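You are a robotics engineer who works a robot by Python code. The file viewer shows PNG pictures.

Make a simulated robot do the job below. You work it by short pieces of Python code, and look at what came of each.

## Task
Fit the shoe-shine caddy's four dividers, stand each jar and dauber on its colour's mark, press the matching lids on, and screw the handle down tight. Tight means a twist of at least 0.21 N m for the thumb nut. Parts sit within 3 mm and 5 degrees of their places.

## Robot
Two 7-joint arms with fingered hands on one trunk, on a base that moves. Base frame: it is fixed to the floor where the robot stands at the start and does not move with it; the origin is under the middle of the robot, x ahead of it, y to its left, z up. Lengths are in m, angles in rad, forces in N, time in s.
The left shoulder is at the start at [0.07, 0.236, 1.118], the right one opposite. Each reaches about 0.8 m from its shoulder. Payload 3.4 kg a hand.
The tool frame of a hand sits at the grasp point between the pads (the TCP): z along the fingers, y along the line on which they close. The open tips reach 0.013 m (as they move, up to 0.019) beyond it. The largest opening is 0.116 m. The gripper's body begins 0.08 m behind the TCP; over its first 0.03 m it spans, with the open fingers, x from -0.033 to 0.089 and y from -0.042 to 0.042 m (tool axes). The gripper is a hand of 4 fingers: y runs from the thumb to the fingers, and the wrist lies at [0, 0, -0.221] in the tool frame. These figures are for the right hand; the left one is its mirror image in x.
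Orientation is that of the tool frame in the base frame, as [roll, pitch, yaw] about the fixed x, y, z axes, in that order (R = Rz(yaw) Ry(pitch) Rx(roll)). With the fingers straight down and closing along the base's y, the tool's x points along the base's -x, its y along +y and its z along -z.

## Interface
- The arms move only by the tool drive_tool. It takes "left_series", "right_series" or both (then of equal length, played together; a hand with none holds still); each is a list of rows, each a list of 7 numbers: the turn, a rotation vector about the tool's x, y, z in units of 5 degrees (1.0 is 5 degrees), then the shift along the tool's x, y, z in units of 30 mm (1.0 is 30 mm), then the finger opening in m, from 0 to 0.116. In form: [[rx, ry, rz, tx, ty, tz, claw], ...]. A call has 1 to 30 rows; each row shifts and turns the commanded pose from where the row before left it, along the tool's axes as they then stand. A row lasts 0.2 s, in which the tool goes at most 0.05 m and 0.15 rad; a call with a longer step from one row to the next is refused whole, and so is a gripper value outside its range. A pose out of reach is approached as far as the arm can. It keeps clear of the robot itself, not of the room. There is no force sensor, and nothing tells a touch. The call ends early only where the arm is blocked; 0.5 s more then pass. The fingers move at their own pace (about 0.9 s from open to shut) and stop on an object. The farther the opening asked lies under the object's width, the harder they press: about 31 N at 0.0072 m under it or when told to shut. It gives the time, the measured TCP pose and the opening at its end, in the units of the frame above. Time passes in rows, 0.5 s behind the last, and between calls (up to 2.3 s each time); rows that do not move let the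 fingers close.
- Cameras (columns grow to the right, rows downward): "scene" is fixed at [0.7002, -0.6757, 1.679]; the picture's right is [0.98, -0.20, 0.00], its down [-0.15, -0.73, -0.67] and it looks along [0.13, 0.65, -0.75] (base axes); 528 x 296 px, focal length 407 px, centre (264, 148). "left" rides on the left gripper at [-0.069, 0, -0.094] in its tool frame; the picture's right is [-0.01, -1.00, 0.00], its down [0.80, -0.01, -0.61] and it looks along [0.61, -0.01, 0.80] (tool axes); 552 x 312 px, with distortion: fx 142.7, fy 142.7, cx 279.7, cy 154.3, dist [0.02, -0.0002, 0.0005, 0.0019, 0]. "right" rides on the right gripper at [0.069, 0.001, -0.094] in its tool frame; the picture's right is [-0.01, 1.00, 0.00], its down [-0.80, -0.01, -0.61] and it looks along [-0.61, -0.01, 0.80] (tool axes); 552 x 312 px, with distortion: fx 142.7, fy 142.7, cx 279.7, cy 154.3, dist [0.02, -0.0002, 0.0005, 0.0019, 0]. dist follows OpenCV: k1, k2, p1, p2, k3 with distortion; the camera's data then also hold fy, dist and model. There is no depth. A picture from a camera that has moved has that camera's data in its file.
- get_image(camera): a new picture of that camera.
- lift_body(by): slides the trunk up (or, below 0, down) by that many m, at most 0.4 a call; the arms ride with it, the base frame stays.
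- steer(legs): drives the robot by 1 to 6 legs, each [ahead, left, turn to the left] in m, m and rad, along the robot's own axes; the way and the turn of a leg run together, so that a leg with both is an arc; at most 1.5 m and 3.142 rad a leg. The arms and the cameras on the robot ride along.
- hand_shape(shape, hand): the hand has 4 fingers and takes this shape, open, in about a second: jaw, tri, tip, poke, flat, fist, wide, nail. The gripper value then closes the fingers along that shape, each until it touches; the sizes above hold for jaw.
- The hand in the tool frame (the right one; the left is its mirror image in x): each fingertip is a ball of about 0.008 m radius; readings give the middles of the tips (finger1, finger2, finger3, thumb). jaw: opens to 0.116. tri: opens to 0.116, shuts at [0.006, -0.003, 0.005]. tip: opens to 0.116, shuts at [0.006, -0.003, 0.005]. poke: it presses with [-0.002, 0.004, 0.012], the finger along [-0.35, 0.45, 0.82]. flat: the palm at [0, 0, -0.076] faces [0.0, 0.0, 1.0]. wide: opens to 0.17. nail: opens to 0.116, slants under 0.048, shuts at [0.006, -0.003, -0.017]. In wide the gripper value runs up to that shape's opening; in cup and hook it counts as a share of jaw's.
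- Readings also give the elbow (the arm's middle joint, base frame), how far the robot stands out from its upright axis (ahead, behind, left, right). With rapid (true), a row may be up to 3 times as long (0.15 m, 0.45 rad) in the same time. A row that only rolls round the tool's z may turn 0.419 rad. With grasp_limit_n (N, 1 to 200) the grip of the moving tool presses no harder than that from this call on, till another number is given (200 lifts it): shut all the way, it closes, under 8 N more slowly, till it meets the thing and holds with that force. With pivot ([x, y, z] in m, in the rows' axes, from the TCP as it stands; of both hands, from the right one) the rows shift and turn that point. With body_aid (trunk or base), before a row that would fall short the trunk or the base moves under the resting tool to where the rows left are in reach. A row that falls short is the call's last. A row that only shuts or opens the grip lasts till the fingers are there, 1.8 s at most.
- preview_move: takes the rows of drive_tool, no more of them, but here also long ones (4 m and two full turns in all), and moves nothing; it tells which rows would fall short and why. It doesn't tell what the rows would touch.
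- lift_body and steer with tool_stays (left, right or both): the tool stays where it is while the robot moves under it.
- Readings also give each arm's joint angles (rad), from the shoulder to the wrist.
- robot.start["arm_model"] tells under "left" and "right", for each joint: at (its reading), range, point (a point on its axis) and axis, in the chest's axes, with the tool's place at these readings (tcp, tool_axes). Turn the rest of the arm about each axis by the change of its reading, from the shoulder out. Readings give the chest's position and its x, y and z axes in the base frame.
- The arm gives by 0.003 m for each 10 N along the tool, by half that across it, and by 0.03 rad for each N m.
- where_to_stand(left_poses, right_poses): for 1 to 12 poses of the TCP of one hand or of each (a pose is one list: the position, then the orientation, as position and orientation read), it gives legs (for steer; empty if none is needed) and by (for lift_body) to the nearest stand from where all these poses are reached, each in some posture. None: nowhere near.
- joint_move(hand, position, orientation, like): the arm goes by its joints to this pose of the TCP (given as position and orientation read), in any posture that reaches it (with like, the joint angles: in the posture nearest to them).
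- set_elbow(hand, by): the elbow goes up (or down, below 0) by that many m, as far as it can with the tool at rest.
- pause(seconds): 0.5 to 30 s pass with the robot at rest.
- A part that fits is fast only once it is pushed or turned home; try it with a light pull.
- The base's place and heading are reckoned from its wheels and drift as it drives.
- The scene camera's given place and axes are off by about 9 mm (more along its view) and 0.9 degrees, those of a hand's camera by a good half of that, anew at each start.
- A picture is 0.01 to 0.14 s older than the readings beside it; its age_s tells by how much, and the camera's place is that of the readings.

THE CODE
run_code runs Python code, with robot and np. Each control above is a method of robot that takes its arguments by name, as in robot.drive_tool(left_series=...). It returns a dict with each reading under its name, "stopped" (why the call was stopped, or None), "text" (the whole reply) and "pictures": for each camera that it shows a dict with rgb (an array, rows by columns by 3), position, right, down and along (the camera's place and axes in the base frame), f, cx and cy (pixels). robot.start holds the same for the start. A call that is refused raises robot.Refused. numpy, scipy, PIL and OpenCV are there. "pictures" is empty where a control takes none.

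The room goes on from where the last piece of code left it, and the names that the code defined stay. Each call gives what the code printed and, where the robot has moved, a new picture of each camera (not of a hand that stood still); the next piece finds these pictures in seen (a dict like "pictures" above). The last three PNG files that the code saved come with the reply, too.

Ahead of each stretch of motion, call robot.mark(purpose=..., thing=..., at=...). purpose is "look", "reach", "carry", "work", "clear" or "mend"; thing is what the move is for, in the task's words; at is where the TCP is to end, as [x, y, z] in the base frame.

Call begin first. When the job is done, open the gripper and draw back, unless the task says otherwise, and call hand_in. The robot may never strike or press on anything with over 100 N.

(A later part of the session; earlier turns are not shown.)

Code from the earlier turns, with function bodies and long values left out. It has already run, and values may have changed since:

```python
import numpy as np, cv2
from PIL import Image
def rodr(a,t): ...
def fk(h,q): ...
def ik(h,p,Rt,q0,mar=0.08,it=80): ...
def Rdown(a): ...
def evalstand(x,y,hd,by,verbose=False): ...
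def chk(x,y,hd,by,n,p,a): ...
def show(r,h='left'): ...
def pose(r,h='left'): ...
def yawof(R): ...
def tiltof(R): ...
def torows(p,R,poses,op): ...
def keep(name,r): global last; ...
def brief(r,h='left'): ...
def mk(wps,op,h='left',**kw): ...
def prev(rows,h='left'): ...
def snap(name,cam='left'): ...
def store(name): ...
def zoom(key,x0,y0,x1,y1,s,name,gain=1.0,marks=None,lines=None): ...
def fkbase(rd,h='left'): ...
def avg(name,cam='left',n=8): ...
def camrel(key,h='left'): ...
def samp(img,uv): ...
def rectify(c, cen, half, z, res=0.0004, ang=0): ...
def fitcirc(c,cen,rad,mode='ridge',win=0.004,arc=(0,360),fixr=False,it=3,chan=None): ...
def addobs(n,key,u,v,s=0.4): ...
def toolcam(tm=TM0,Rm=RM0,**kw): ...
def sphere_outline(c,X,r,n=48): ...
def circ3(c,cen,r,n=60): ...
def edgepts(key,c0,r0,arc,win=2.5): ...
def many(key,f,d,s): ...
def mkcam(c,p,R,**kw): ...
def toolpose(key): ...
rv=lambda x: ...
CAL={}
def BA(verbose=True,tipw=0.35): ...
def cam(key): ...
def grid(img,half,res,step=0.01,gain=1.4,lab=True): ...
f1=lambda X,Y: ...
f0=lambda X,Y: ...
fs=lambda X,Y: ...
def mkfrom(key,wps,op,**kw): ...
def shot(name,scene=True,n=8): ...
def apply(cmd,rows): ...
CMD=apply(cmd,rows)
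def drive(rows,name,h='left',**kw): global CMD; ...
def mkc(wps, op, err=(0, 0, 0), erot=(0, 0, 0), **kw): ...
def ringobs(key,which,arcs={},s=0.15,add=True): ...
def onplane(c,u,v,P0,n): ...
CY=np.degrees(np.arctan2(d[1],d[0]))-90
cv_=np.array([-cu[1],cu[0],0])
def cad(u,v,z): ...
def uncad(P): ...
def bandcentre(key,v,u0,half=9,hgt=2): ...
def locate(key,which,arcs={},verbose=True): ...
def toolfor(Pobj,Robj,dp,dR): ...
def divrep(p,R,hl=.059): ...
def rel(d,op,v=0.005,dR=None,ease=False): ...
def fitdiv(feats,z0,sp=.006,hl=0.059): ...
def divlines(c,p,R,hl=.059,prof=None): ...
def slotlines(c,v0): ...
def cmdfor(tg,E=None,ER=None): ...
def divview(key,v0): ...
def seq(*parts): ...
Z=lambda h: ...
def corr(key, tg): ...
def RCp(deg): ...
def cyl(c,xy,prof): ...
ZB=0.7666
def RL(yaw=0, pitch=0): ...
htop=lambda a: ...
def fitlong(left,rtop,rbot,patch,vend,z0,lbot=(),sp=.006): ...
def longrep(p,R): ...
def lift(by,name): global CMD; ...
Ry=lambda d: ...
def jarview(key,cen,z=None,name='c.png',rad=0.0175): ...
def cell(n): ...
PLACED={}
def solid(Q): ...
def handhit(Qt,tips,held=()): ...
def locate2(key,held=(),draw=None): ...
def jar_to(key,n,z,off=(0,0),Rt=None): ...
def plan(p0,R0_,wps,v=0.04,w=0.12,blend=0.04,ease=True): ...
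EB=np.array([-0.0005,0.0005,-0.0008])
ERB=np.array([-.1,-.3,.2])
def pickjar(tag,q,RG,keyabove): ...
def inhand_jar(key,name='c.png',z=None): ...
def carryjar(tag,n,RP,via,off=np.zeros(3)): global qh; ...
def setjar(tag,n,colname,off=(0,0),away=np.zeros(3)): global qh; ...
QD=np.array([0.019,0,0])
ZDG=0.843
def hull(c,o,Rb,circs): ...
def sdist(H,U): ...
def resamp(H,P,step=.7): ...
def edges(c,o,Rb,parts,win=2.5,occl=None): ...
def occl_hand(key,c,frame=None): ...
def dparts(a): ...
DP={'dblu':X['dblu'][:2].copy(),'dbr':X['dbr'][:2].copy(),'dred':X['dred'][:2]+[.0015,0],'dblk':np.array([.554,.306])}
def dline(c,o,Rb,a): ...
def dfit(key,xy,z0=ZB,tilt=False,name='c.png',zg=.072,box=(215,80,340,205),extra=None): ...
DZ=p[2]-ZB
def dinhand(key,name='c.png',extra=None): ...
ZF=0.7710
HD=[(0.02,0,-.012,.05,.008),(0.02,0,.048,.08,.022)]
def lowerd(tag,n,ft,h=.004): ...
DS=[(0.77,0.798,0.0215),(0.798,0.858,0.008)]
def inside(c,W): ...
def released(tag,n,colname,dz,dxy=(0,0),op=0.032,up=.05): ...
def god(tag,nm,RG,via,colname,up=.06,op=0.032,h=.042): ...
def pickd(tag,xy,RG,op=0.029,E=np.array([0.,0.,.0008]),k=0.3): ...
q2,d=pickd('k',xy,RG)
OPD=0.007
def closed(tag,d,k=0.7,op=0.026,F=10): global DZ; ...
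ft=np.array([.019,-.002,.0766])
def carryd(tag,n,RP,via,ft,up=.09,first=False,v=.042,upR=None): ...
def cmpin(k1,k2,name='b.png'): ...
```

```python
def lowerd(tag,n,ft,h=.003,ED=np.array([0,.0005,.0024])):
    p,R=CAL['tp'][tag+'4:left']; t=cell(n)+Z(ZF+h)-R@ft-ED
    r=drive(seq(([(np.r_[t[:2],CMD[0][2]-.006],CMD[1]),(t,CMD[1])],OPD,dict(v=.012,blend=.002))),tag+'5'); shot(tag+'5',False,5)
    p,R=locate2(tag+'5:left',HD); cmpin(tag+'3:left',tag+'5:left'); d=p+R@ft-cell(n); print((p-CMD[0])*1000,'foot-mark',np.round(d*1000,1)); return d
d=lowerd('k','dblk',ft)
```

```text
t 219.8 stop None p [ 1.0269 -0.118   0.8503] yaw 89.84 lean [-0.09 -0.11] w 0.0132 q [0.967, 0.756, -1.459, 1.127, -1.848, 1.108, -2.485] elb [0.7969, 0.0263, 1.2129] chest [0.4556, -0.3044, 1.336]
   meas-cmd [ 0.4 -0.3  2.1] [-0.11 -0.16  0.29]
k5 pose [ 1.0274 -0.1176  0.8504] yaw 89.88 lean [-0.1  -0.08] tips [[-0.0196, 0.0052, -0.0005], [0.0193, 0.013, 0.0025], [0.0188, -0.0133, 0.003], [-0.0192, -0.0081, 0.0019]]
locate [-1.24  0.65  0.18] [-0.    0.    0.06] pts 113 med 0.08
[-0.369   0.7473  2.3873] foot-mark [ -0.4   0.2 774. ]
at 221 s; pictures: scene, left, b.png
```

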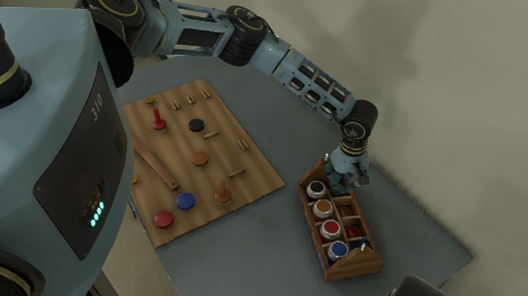

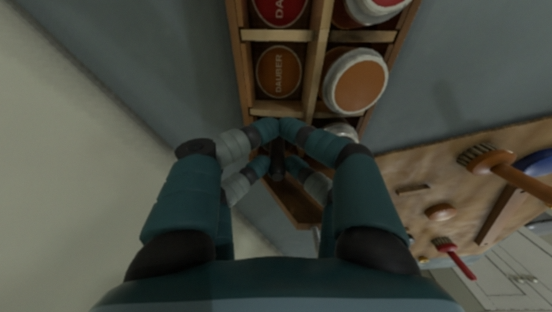

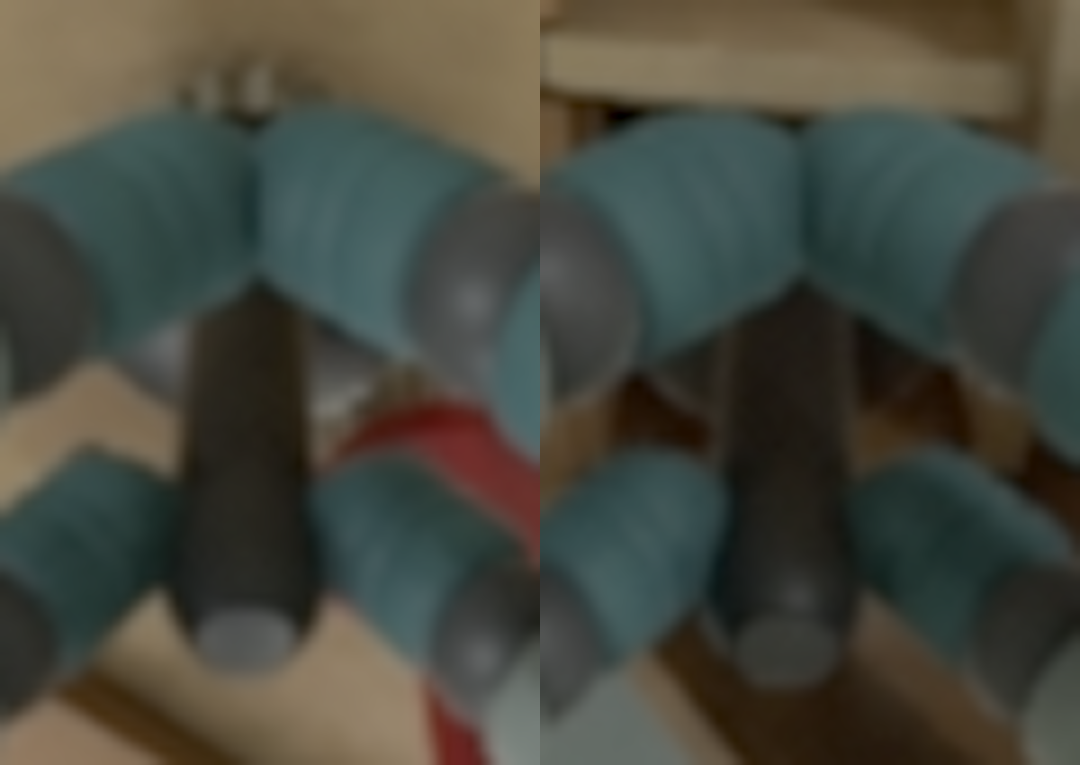

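```python
def released(tag,n,colname,dz,dxy=(0,0),op=0.032,up=.05):
    r=drive(seq(([(CMD[0]+np.r_[dxy,dz],CMD[1])],OPD,dict(v=.004,ease=False))),tag+'6')
    robot.mark(purpose='clear',thing=colname+' dauber',at=(CMD[0]+Z(up)).tolist())
    r=drive(seq(('grip',op),([(CMD[0]+Z(up),CMD[1])],op,dict(v=.018,ease=False))),tag+'7'); shot(tag+'7',True,6)
released('k','dblk','black',-.0032)
PLACED['dblk']=DS; p,R=locate2('k7:left',[]); del PLACED['dblk']; q,foot=dfit('k7:left',cell('dblk')[:2],z0=ZF,extra=inside); print('off',(q-cell('dblk')[:2])*1000); PLACED['dblk']=DS
```

```text
t 223.9 stop None p [ 1.0259 -0.1181  0.8475] yaw 89.84 lean [-0.09 -0.11] w 0.0132 q [0.963, 0.752, -1.461, 1.122, -1.85, 1.101, -2.485] elb [0.7919, 0.0252, 1.2151] chest [0.4557, -0.3045, 1.336]
   meas-cmd [-0.6 -0.4  2.5] [-0.11 -0.16  0.29]
t 226.0 stop None p [ 1.0257 -0.1168  0.8963] yaw 89.90 lean [-0.03 -0.11] w 0.0316 q [1.028, 0.853, -1.442, 1.292, -1.843, 1.201, -2.431] elb [0.7913, 0.0475, 1.2392] chest [0.4556, -0.3045, 1.336]
   meas-cmd [-0.8  0.9  1.3] [-0.11 -0.22  0.34]
k7 pose [ 1.0256 -0.1166  0.8971] yaw 89.96 lean [-0.04 -0.08] tips [[-0.0187, 0.0244, 0.0048], [0.0189, 0.0238, 0.0033], [0.0191, -0.024, 0.004], [-0.0184, -0.0234, 0.0048]]
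locate [-0.34  1.32  0.1 ] [0.   0.   0.02] pts 123 med 0.14
dauber [ 1.0256 -0.0982] tilt [-0.  0.] foot [ 1.0256 -0.0982  0.771 ] pts [89, 48] med 0.36
off [1.2365 0.0459]
at 226 s; pictures: scene, left, c.png
```

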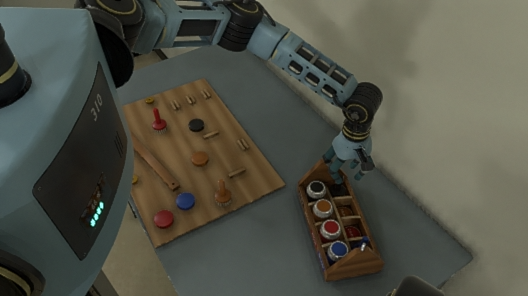

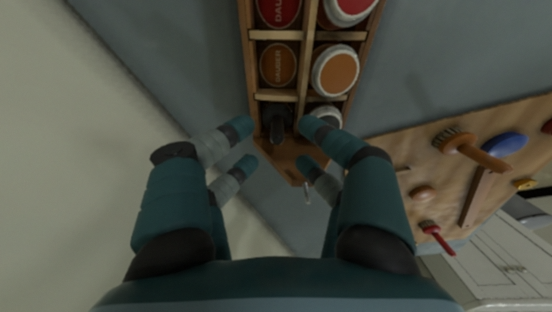

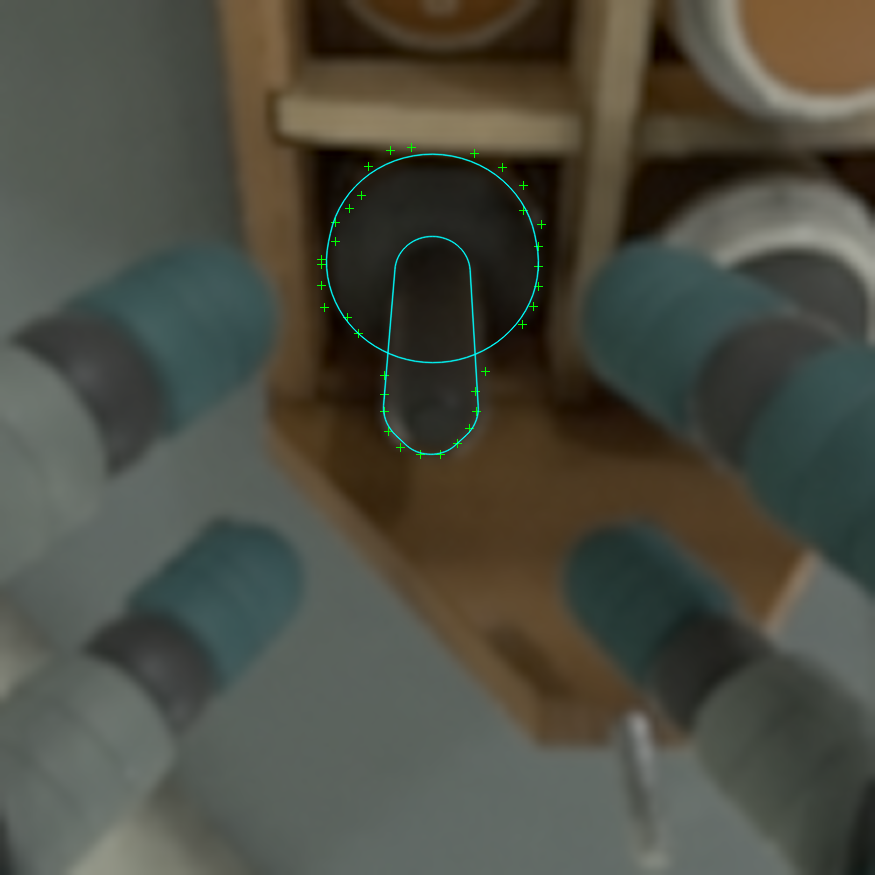

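```python
def god(tag,nm,RG,via,colname,up=.06,op=0.032,h=.042,h2=.05,go=True):
    xy=DP[nm]; g=np.r_[xy,ZDG]-RG@QD; G=cmdfor((g+Z(h),RG),EB,ERB)
    rows=seq(([(CMD[0]+Z(up),CMD[1])]+via+[(G[0]+Z(h2),G[1]),G],op,dict(v=.044,w=.135,blend=.04))); print(len(rows)); r=prev(rows)
    if 'every row' not in r['text'] or not go: return
    robot.mark(purpose='reach',thing=colname+' dauber',at=g.tolist())
    r=drive(rows,tag+'1'); shot(tag+'1'); return dfit(tag+'1:left',xy)[0]
RG=Rdown(100)
xy=god('l','dbr',RG,[(np.array([0.90,-0.115,0.945]),Rdown(94))],'brown',up=.05,h=.04,h2=.02)
```

```text
12
preview: every row is in reach
left fingertips at the last pose, as now bent (base frame): [[0.757, -0.081, 0.879], [0.75, -0.044, 0.88], [0.703, -0.052, 0.88], [0.71, -0.09, 0.879]]
t 229.1 stop None p [ 0.7303 -0.0673  0.886 ] yaw 100.10 lean [-0.05  0.11] w 0.0316 q [0.634, 1.501, -1.656, 2.356, -2.463, 0.974, -1.567] elb [0.6693, 0.1654, 1.297] chest [0.4554, -0.3037, 1.3371]
   meas-cmd [-0.5 -1.9  2.2] [ 0.01 -0.25  0.3 ]
l1 pose [ 0.7303 -0.0667  0.886 ] yaw 100.11 lean [-0.02  0.11] tips [[-0.0187, 0.0244, 0.0048], [0.0189, 0.0238, 0.0033], [0.0191, -0.024, 0.004], [-0.0184, -0.0234, 0.0048]]
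dauber [ 0.7269 -0.0497] tilt [-0.  0.] foot [ 0.7269 -0.0497  0.7666] pts [105, 51] med 0.25
at 229 s; pictures: scene, left, c.png
```

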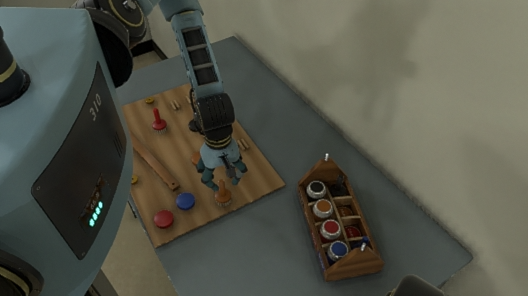

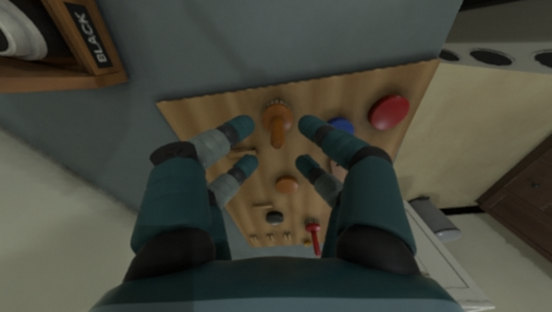

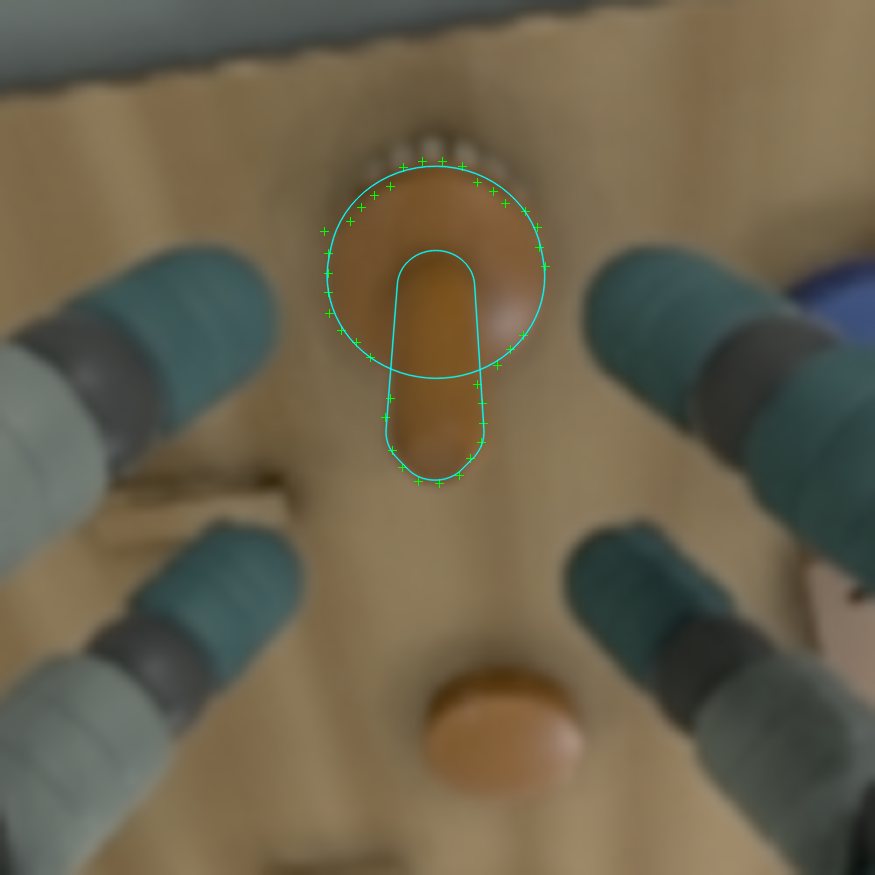

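```python
q2,d=pickd('l',xy,RG,k=.5)
```

```text
t 230.6 stop None p [ 0.7304 -0.0697  0.8429] yaw 100.27 lean [0.08 0.07] w 0.0286 q [0.656, 1.379, -1.758, 2.211, -2.531, 0.913, -1.513] elb [0.6861, 0.1498, 1.2718] chest [0.4557, -0.3038, 1.3376]
   meas-cmd [-0.1 -2.   1.4] [ 0.08 -0.36  0.58]
l2 pose [ 0.7308 -0.0691  0.8436] yaw 100.24 lean [0.08 0.09] tips [[-0.0192, 0.0218, 0.0046], [0.0194, 0.023, 0.0059], [0.0195, -0.0222, 0.0039], [-0.0191, -0.023, 0.0052]]
dauber [ 0.7268 -0.0499] tilt [-0. -0.] foot [ 0.7268 -0.0499  0.7666] pts [92, 91] med 0.25
handle-pinch (tool) [ 0.6 -0.5  0.6]
at 231 s; pictures: scene, left, b.png
```

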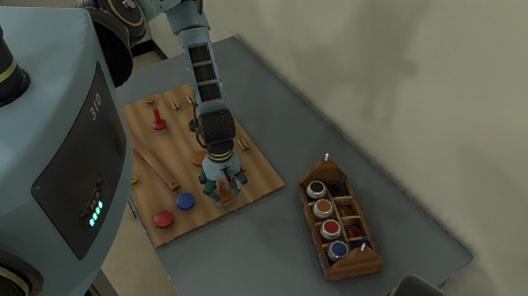

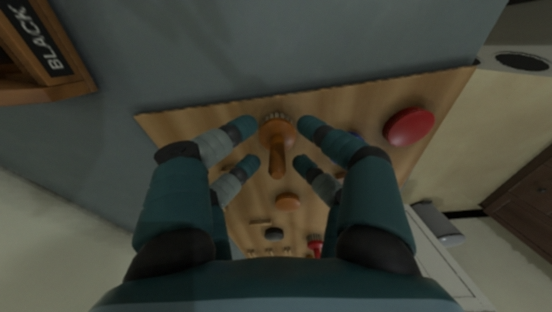

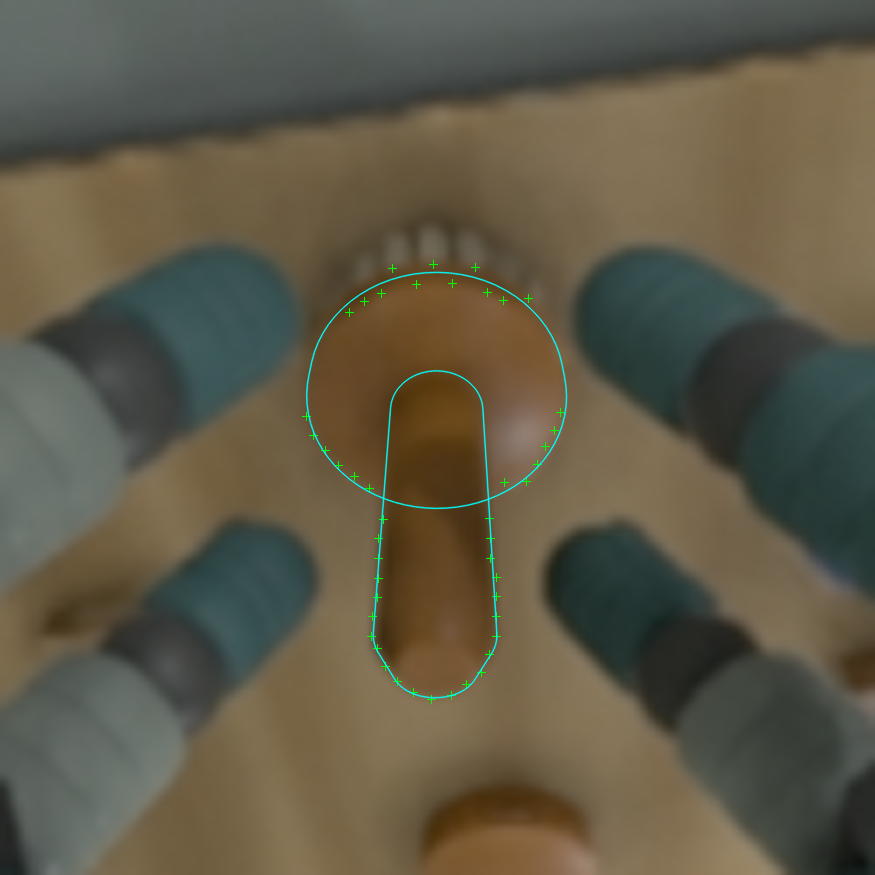

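```python
OPD=0.0
f1=closed('l',d,F=10); p,R=toolpose('l3:left'); print('foot from before',np.round(R.T@(np.r_[q2,ZB]-p)*1000,1)); cmpin('l2:left','l3:left')
```

```text
t 232.2 stop None p [ 0.7303 -0.0697  0.843 ] yaw 100.27 lean [0.08 0.07] w 0.0011 q [0.656, 1.379, -1.759, 2.211, -2.531, 0.913, -1.513] elb [0.6861, 0.1498, 1.2718] chest [0.4556, -0.3037, 1.3376]
   meas-cmd [-0.2 -2.   1.5] [ 0.08 -0.36  0.58]
l3 pose [ 0.7307 -0.0691  0.8437] yaw 100.24 lean [0.07 0.09] tips [[-0.0186, 0.0069, 0.0036], [0.0187, 0.0123, 0.0036], [0.0188, -0.0134, 0.0044], [-0.0191, -0.0039, 0.0042]]
dauber [ 0.727 -0.049] tilt [-0.7  0.7] foot [ 0.7261 -0.0499  0.7666] pts [10, 29] med 0.12
pinch in tool [20.4 -0.1  5.1] foot in tool [19.6 -1.2 77.1]
foot from before [19.5 -0.5 77.1]
at 232 s; pictures: scene, left, c.png, b.png
```

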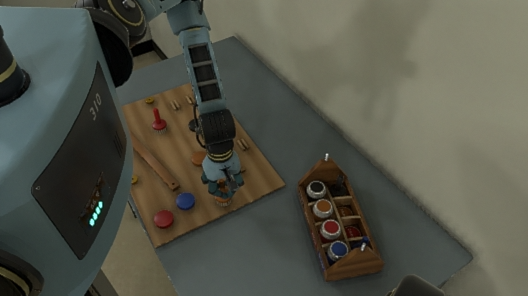

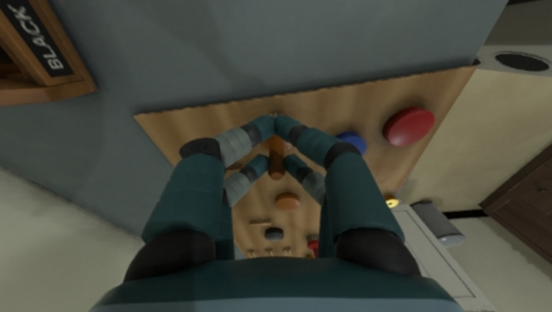

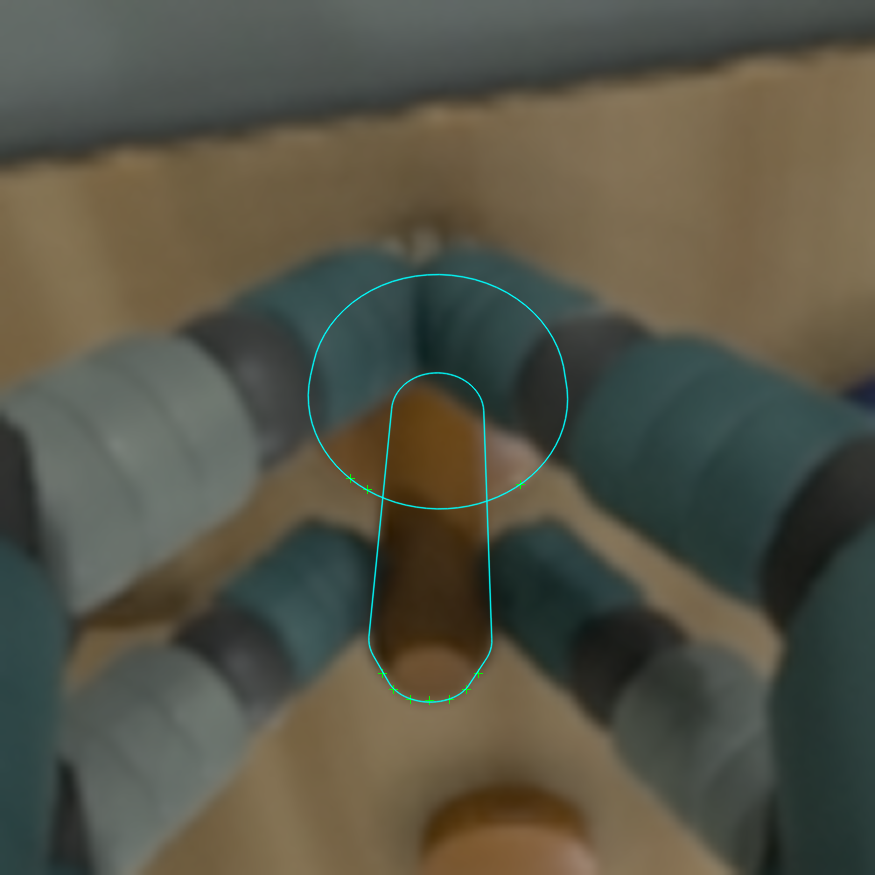

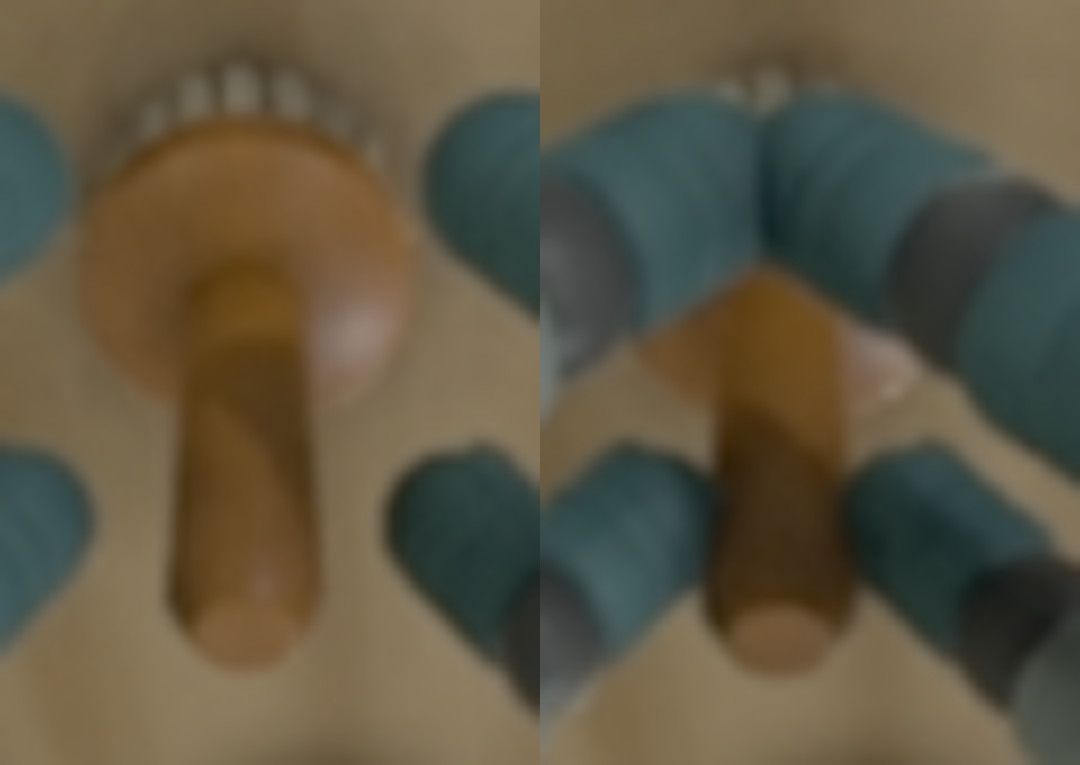

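```python
ft=np.array([.0205,-.0002,.077])
robot.mark(purpose='carry',thing='brown dauber',at=(cell('dbr')-0.02*cv_+Z(.848)).tolist())
if carryd('l','dbr',Rdown(CY+90),[(np.array([0.87,-0.15,0.945]),Rdown(95))],ft,up=.055,first=True):
    p,R=locate2('l4:left',HD,'a.png'); cmpin('l3:left','l4:left'); print((p-CMD[0])*1000,'foot-mark',np.round((p+R@ft-cell('dbr'))*1000,1))
```

```text
15
preview: every row is in reach
left fingertips at the last pose, as now bent (base frame): [[1.031, -0.198, 0.894], [1.037, -0.16, 0.894], [1.011, -0.16, 0.893], [1.02, -0.198, 0.894]]
t 235.8 stop None p [ 1.0221 -0.1787  0.8983] yaw 90.13 lean [-0.21 -0.17] w 0.001 q [1.045, 0.714, -1.445, 1.265, -1.885, 1.243, -2.318] elb [0.8084, 0.0113, 1.2272] chest [0.4559, -0.3056, 1.3383]
   meas-cmd [-2.1 -0.2  2.3] [-0.17 -0.04  0.57]
l4 pose [ 1.0229 -0.1784  0.8981] yaw 90.11 lean [-0.23 -0.11] tips [[-0.0186, 0.0069, 0.0036], [0.0187, 0.0123, 0.0036], [0.0188, -0.0134, 0.0044], [-0.0191, -0.0039, 0.0042]]
locate [-0.39  1.03  0.65] [-0.  0.  0.] pts 98 med 0.13
[-1.6899  1.1485  2.7713] foot-mark [ -2.1   1.  821.7]
at 236 s; pictures: scene, left, a.png, b.png
```

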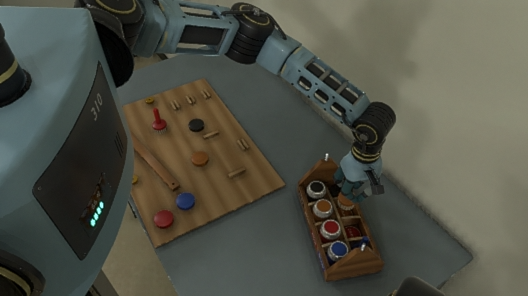

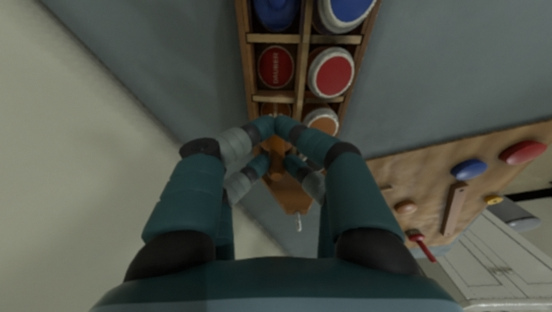

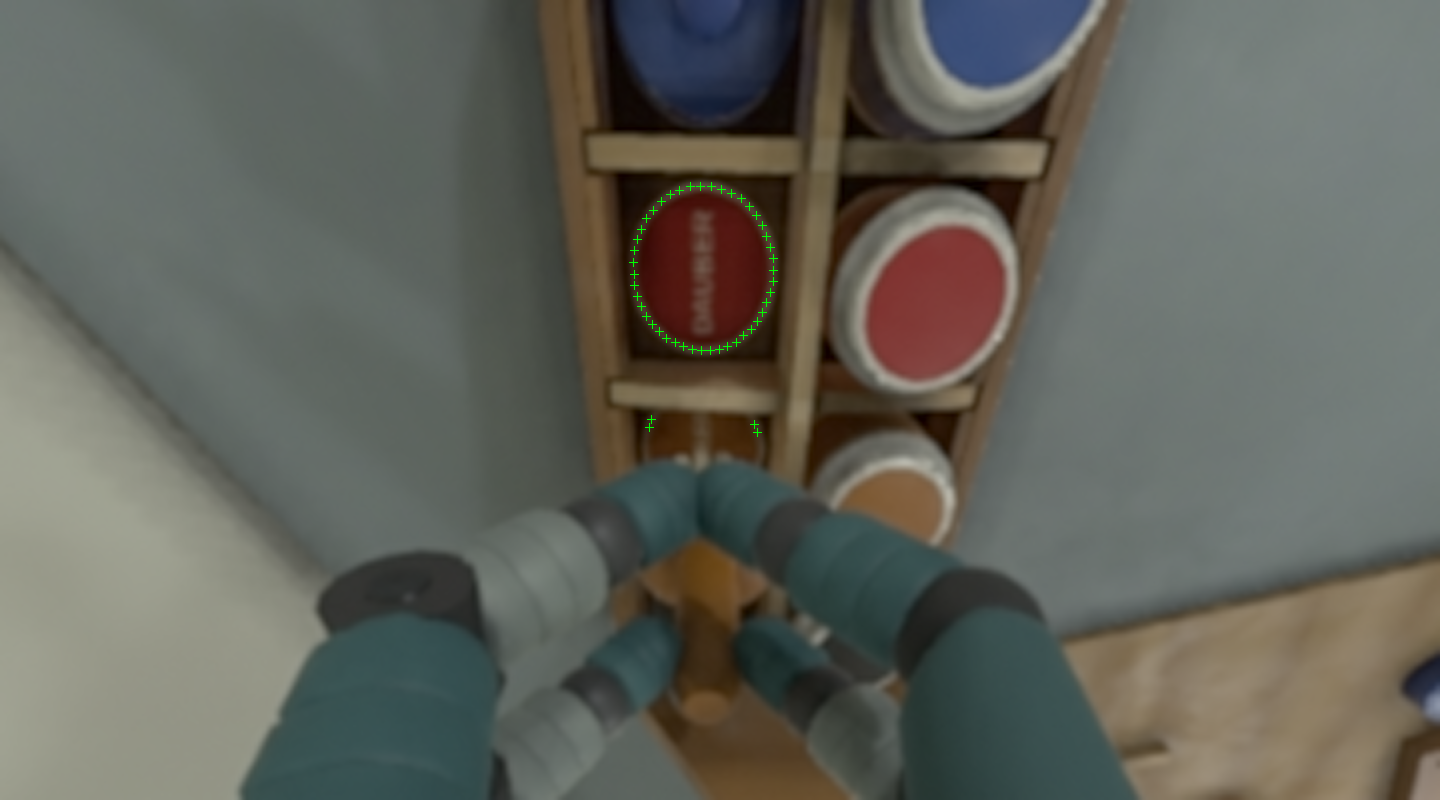

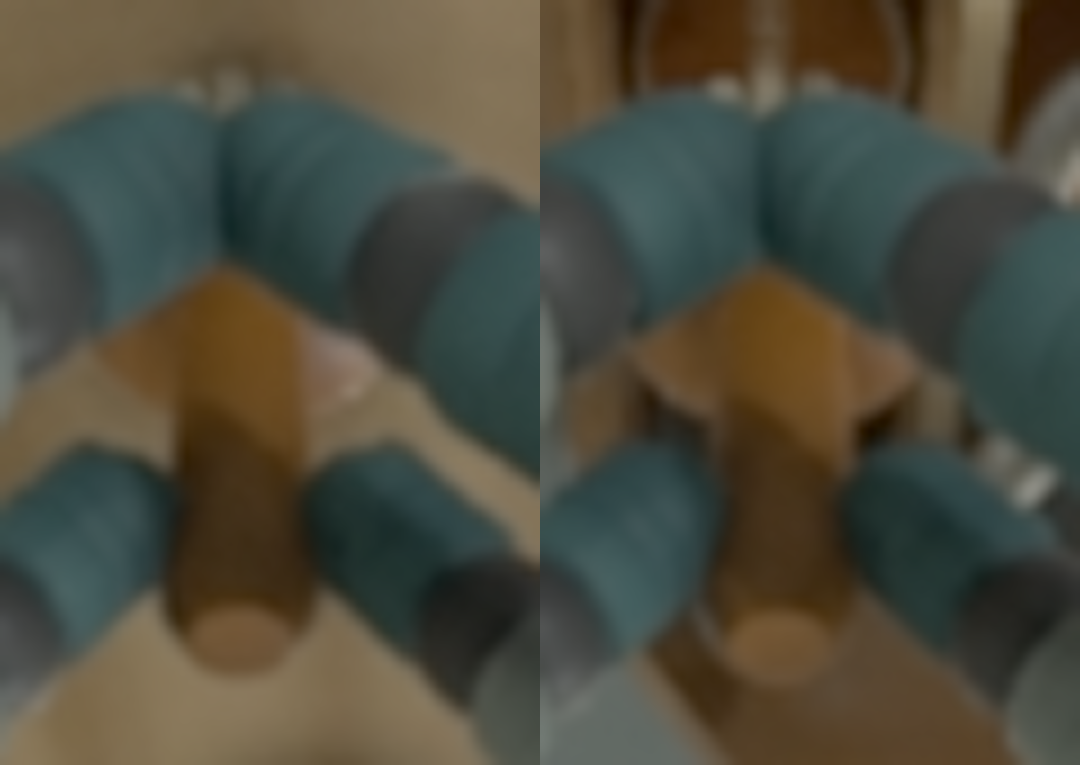

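```python
del PLACED['dblu']; q,foot=dfit('l4:left',cell('dblu')[:2]+[-.0007,.0015],z0=ZF,extra=inside,box=(220,0,345,70),name='a.png'); print('blue off',(q-cell('dblu')[:2])*1000); PLACED['dblu']=DS
d=lowerd('l','dbr',ft,ED=np.array([-.0002,.0008,.0024]))
```

```text
dauber [ 1.0226 -0.2747] tilt [ 0. -0.] foot [ 1.0226 -0.2747  0.771 ] pts [108, 0] med 0.37
blue off [-0.9492  2.6288]
t 237.4 stop None p [ 1.0223 -0.1794  0.8525] yaw 90.13 lean [-0.21 -0.17] w 0.001 q [0.984, 0.623, -1.464, 1.098, -1.897, 1.145, -2.375] elb [0.8058, -0.0098, 1.2082] chest [0.4557, -0.3056, 1.3383]
   meas-cmd [-2.5 -0.2  3.9] [-0.17 -0.04  0.57]
l5 pose [ 1.0226 -0.1794  0.852 ] yaw 90.05 lean [-0.25 -0.11] tips [[-0.0186, 0.0069, 0.0036], [0.0187, 0.0123, 0.0036], [0.0188, -0.0134, 0.0044], [-0.0191, -0.0039, 0.0042]]
locate [0.19 1.   0.05] [ 0. -0.  0.] pts 86 med 0.08
[-2.0113  0.7078  3.3801] foot-mark [ -1.8  -0.1 775. ]
at 237 s; pictures: scene, left, a.png, b.png
```

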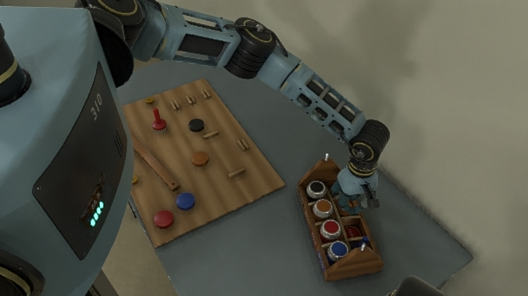

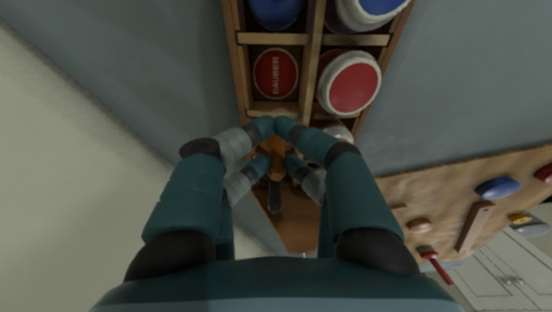

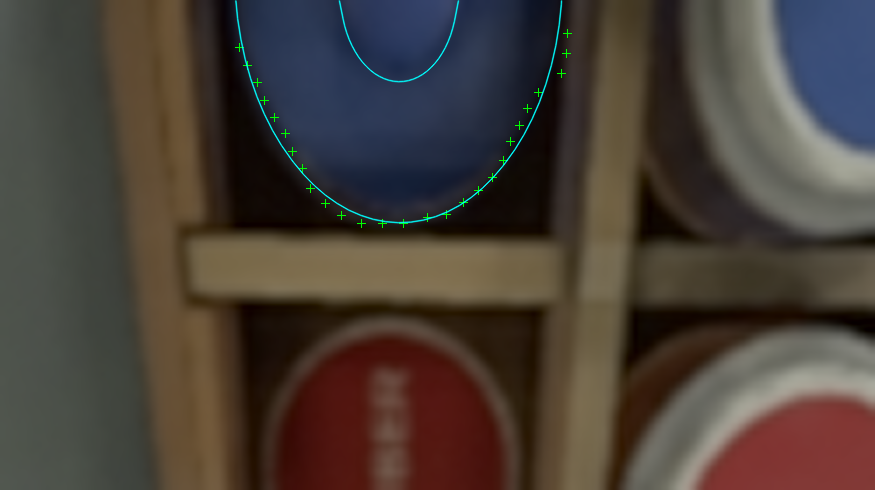

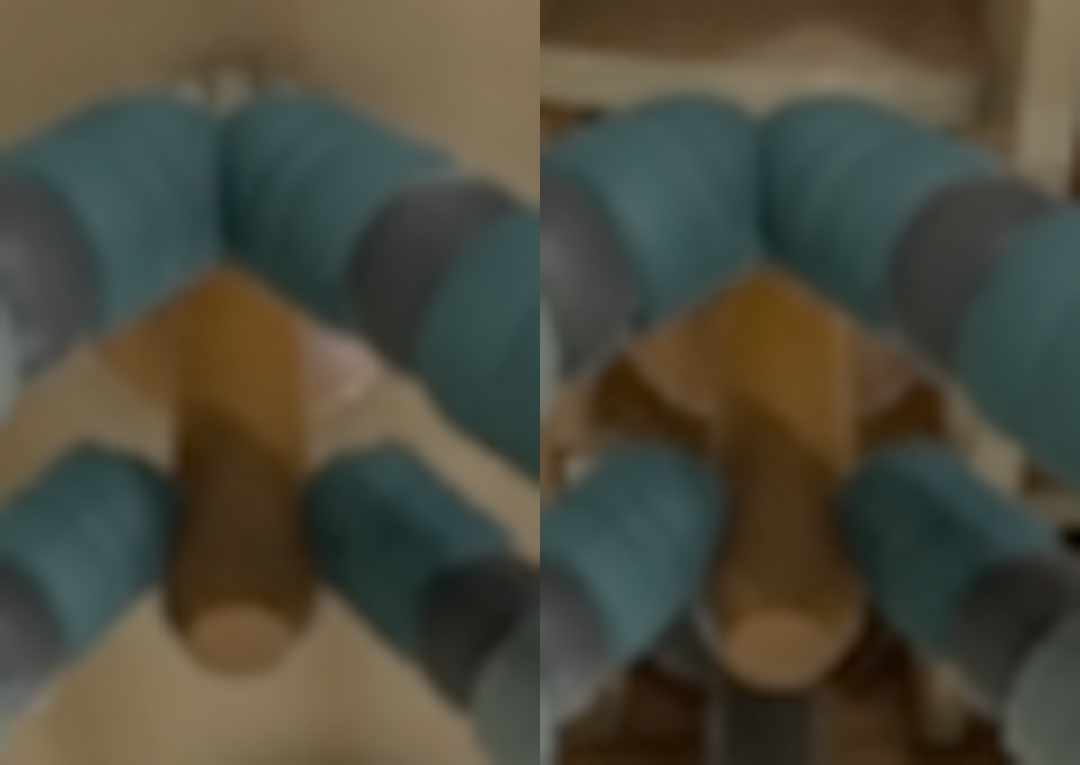

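```python
released('l','dbr','brown',-.0042,(.0013,-.0003))
def checkd(key,n,**kw):
    PLACED.pop(n,None); q,foot=dfit(key,cell(n)[:2],z0=ZF,extra=inside,**kw); print(n,'off',np.round((q-cell(n)[:2])*1000,1)); PLACED[n]=DS; return q
PLACED['dbr']=DS; p,R=locate2('l7:left',[]); checkd('l7:left','dbr'); checkd('l7:left','dblk',name='b.png',box=(215,110,340,235))
```

```text
t 238.3 stop None p [ 1.0259 -0.1804  0.8458] yaw 90.13 lean [-0.21 -0.17] w 0.001 q [0.981, 0.6, -1.464, 1.058, -1.894, 1.136, -2.393] elb [0.8065, -0.0137, 1.2068] chest [0.4557, -0.3056, 1.3383]
   meas-cmd [-0.2 -0.9  1.4] [-0.17 -0.04  0.57]
t 240.3 stop None p [ 1.0251 -0.1806  0.8973] yaw 89.61 lean [ 0.15 -0.  ] w 0.0322 q [1.049, 0.703, -1.449, 1.251, -1.888, 1.236, -2.325] elb [0.8101, 0.0102, 1.228] chest [0.4556, -0.3055, 1.3383]
   meas-cmd [-1.  -1.1  2.9] [-0.   -0.4   0.06]
l7 pose [ 1.0256 -0.1803  0.8979] yaw 89.60 lean [ 0.1  -0.04] tips [[-0.0189, 0.0237, 0.0052], [0.0187, 0.0247, 0.0037], [0.0189, -0.0238, 0.0042], [-0.019, -0.0235, 0.0051]]
locate [-0.79  0.02  0.42] [-0.  0. -0.] pts 86 med 0.12
dauber [ 1.0256 -0.1602] tilt [-0. -0.] foot [ 1.0256 -0.1602  0.771 ] pts [84, 47] med 0.27
dbr off [ 1.5 -2.2]
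dauber [ 1.0256 -0.0981] tilt [0. 0.] foot [ 1.0256 -0.0981  0.771 ] pts [50, 62] med 0.18
dblk off [1.3 0.1]
at 240 s; pictures: scene, left, c.png, b.png
```

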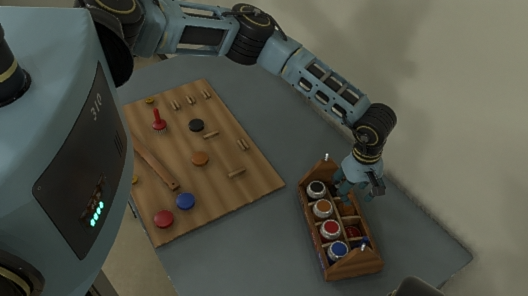

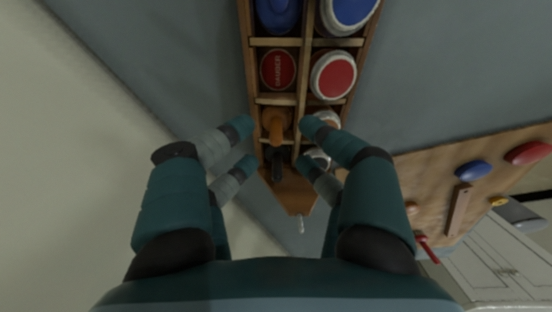

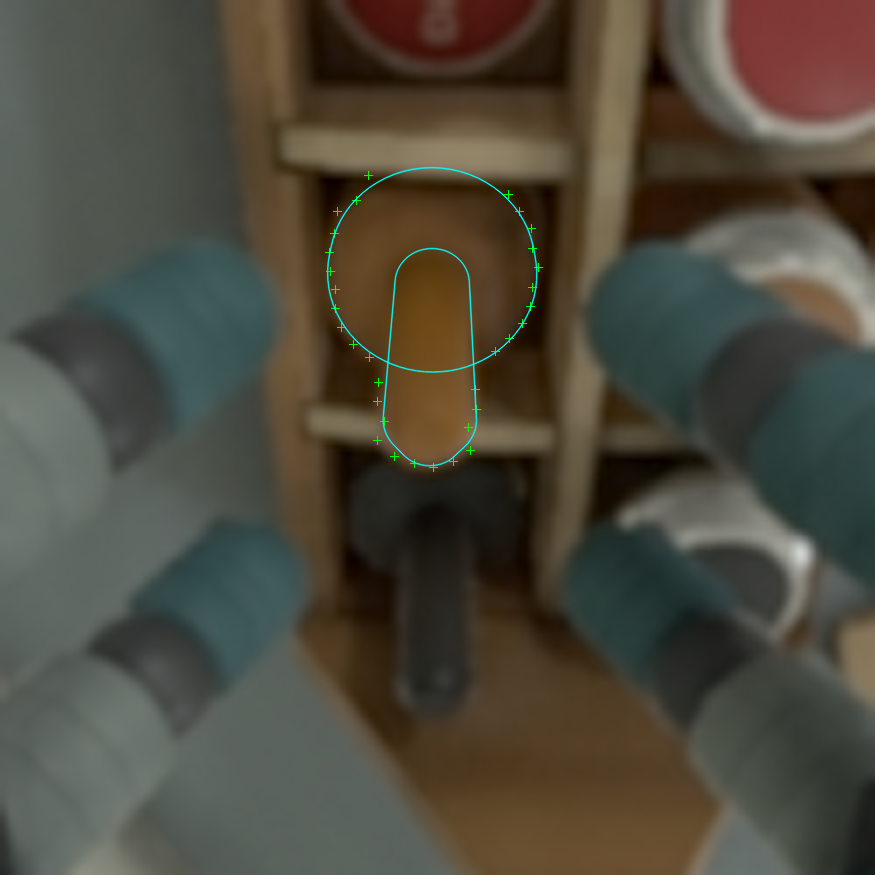

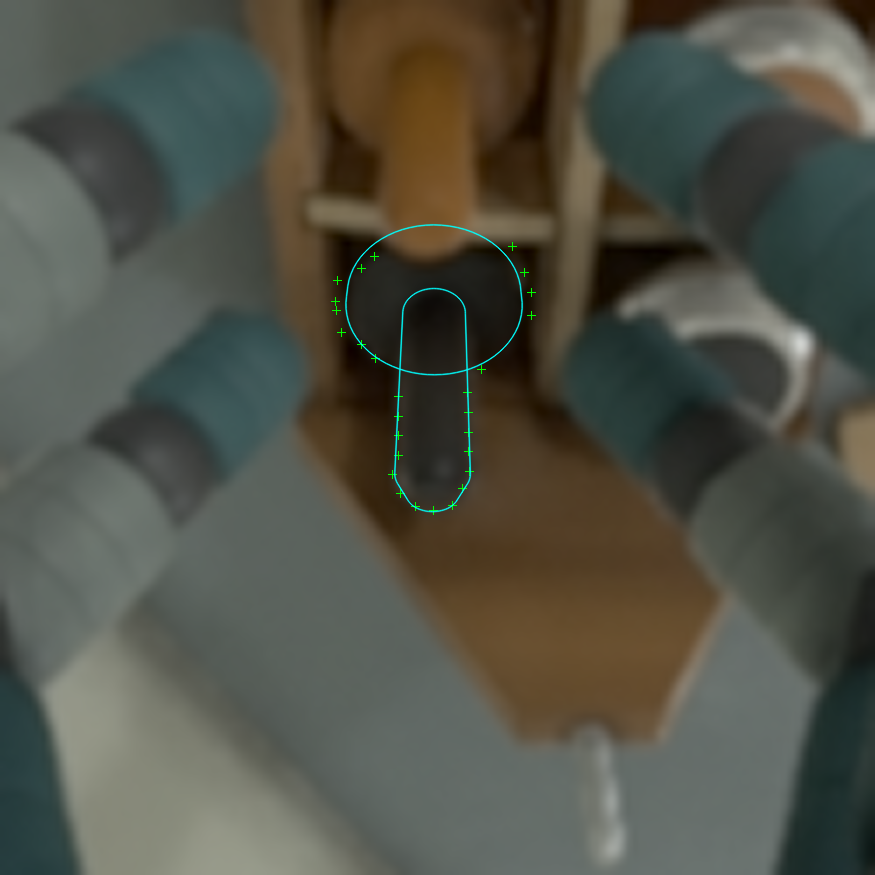

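```python
EM=np.array([-.0003,.0002,.0022])
g=np.r_[1.0256,-0.1602,ZDG+.0044]-Rdown(90)@np.array([.019,0,0])
robot.mark(purpose='mend',thing='brown dauber',at=g.tolist())
r=drive(seq(([(g-EM,CMD[1])],0.028,dict(v=.016))),'m2'); shot('m2',False,5); p,R=locate2('m2:left',[]); q2=checkd('m2:left','dbr'); d=R.T@(np.r_[q2,ZDG+.0044]-p)-QD; print('handle-pinch',np.round(d*1000,1))
```

```text
t 241.7 stop None p [ 1.0256 -0.18    0.8468] yaw 89.61 lean [ 0.03 -0.  ] w 0.0265 q [0.983, 0.602, -1.468, 1.065, -1.895, 1.133, -2.395] elb [0.8055, -0.0153, 1.2057] chest [0.4557, -0.3056, 1.3383]
   meas-cmd [-0.3 -0.6  1.6] [-0.   -0.28  0.06]
m2 pose [ 1.0262 -0.1803  0.8471] yaw 89.59 lean [-0.   -0.08] tips [[-0.0182, 0.0231, 0.0048], [0.0186, 0.0215, 0.005], [0.0193, -0.0234, 0.0049], [-0.0192, -0.0223, 0.0047]]
locate [-0.46  0.51  0.41] [-0.  0. -0.] pts 84 med 0.07
dauber [ 1.0261 -0.1602] tilt [ 0. -0.] foot [ 1.0261 -0.1602  0.771 ] pts [53, 92] med 0.22
dbr off [ 2.  -2.2]
handle-pinch [0.6 0.2 0.1]
at 242 s; pictures: scene, left, c.png
```

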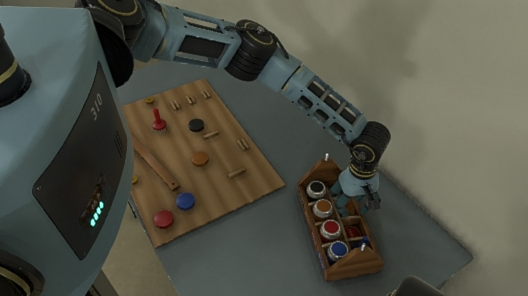

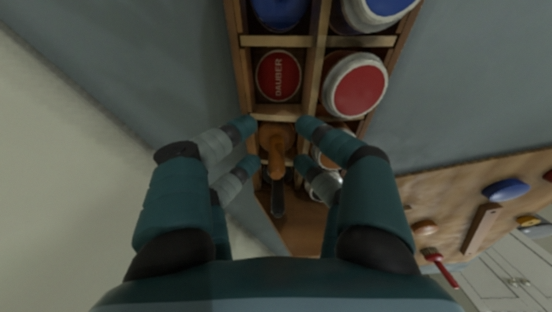

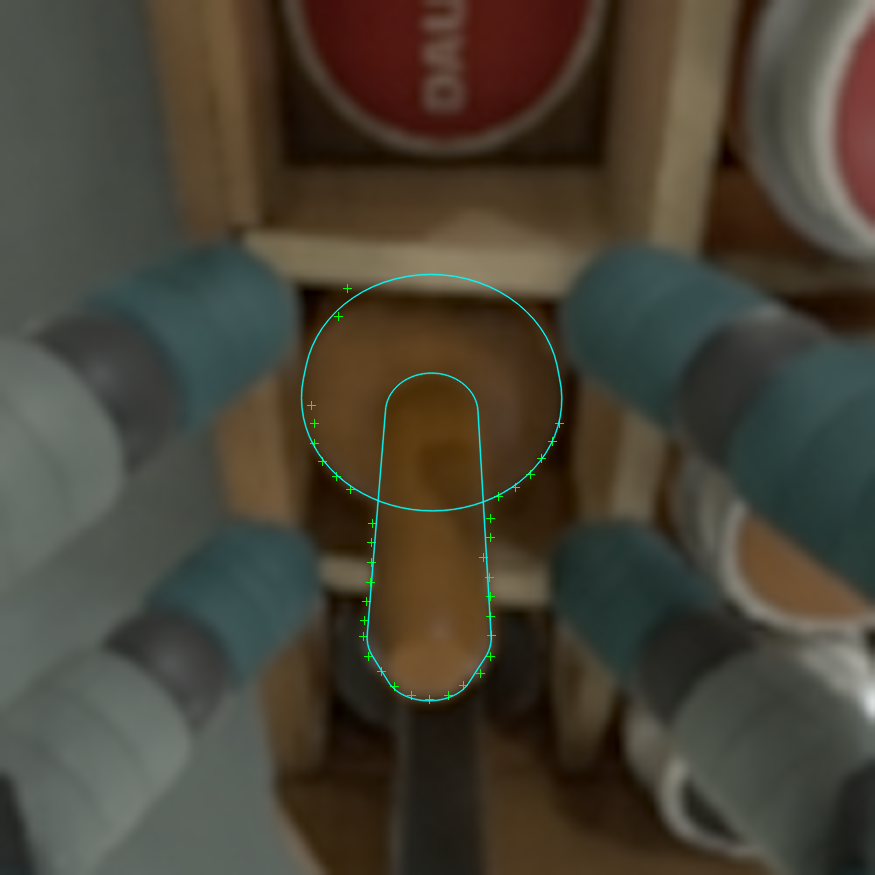

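```python
ft=R.T@(np.r_[q2,ZF]-p); print(ft); c0=CMD[0].copy(); e0=p-c0; print(e0)
r=drive(seq(('grip',0.0),([(c0+Z(.003),CMD[1])],0.0),([(c0+np.array([-.0020,.0017,.002]),CMD[1])],0.0)),'m3',grasp_limit_n=10); shot('m3',False,5)
p,R=locate2('m3:left',HD); cmpin('m2:left','m3:left'); d=p+R@ft-cell('dbr'); print((p-CMD[0])*1000,'foot-mark',np.round(d*1000,1))
```

```text
[0.0197 0.0002 0.0765]
[-0.0002 -0.0004  0.0023]
t 243.6 stop None p [ 1.0234 -0.1781  0.8503] yaw 89.67 lean [ 0.21 -0.12] w 0.0013 q [0.984, 0.627, -1.468, 1.1, -1.899, 1.138, -2.381] elb [0.8034, -0.0103, 1.2086] chest [0.4556, -0.3055, 1.3383]
   meas-cmd [-0.5 -0.4  3.1] [-0.12 -0.46  0.11]
m3 pose [ 1.0238 -0.1781  0.8513] yaw 89.67 lean [ 0.15 -0.12] tips [[-0.0182, 0.0059, 0.0039], [0.0192, 0.0125, 0.005], [0.0188, -0.0135, 0.0049], [-0.0186, -0.0051, 0.0043]]
locate [-0.68  0.91 -0.08] [ 0.  0. -0.] pts 90 med 0.1
[-0.7933  0.51    4.0504] foot-mark [ -0.4   0.4 774.7]
at 244 s; pictures: scene, left, b.png
```

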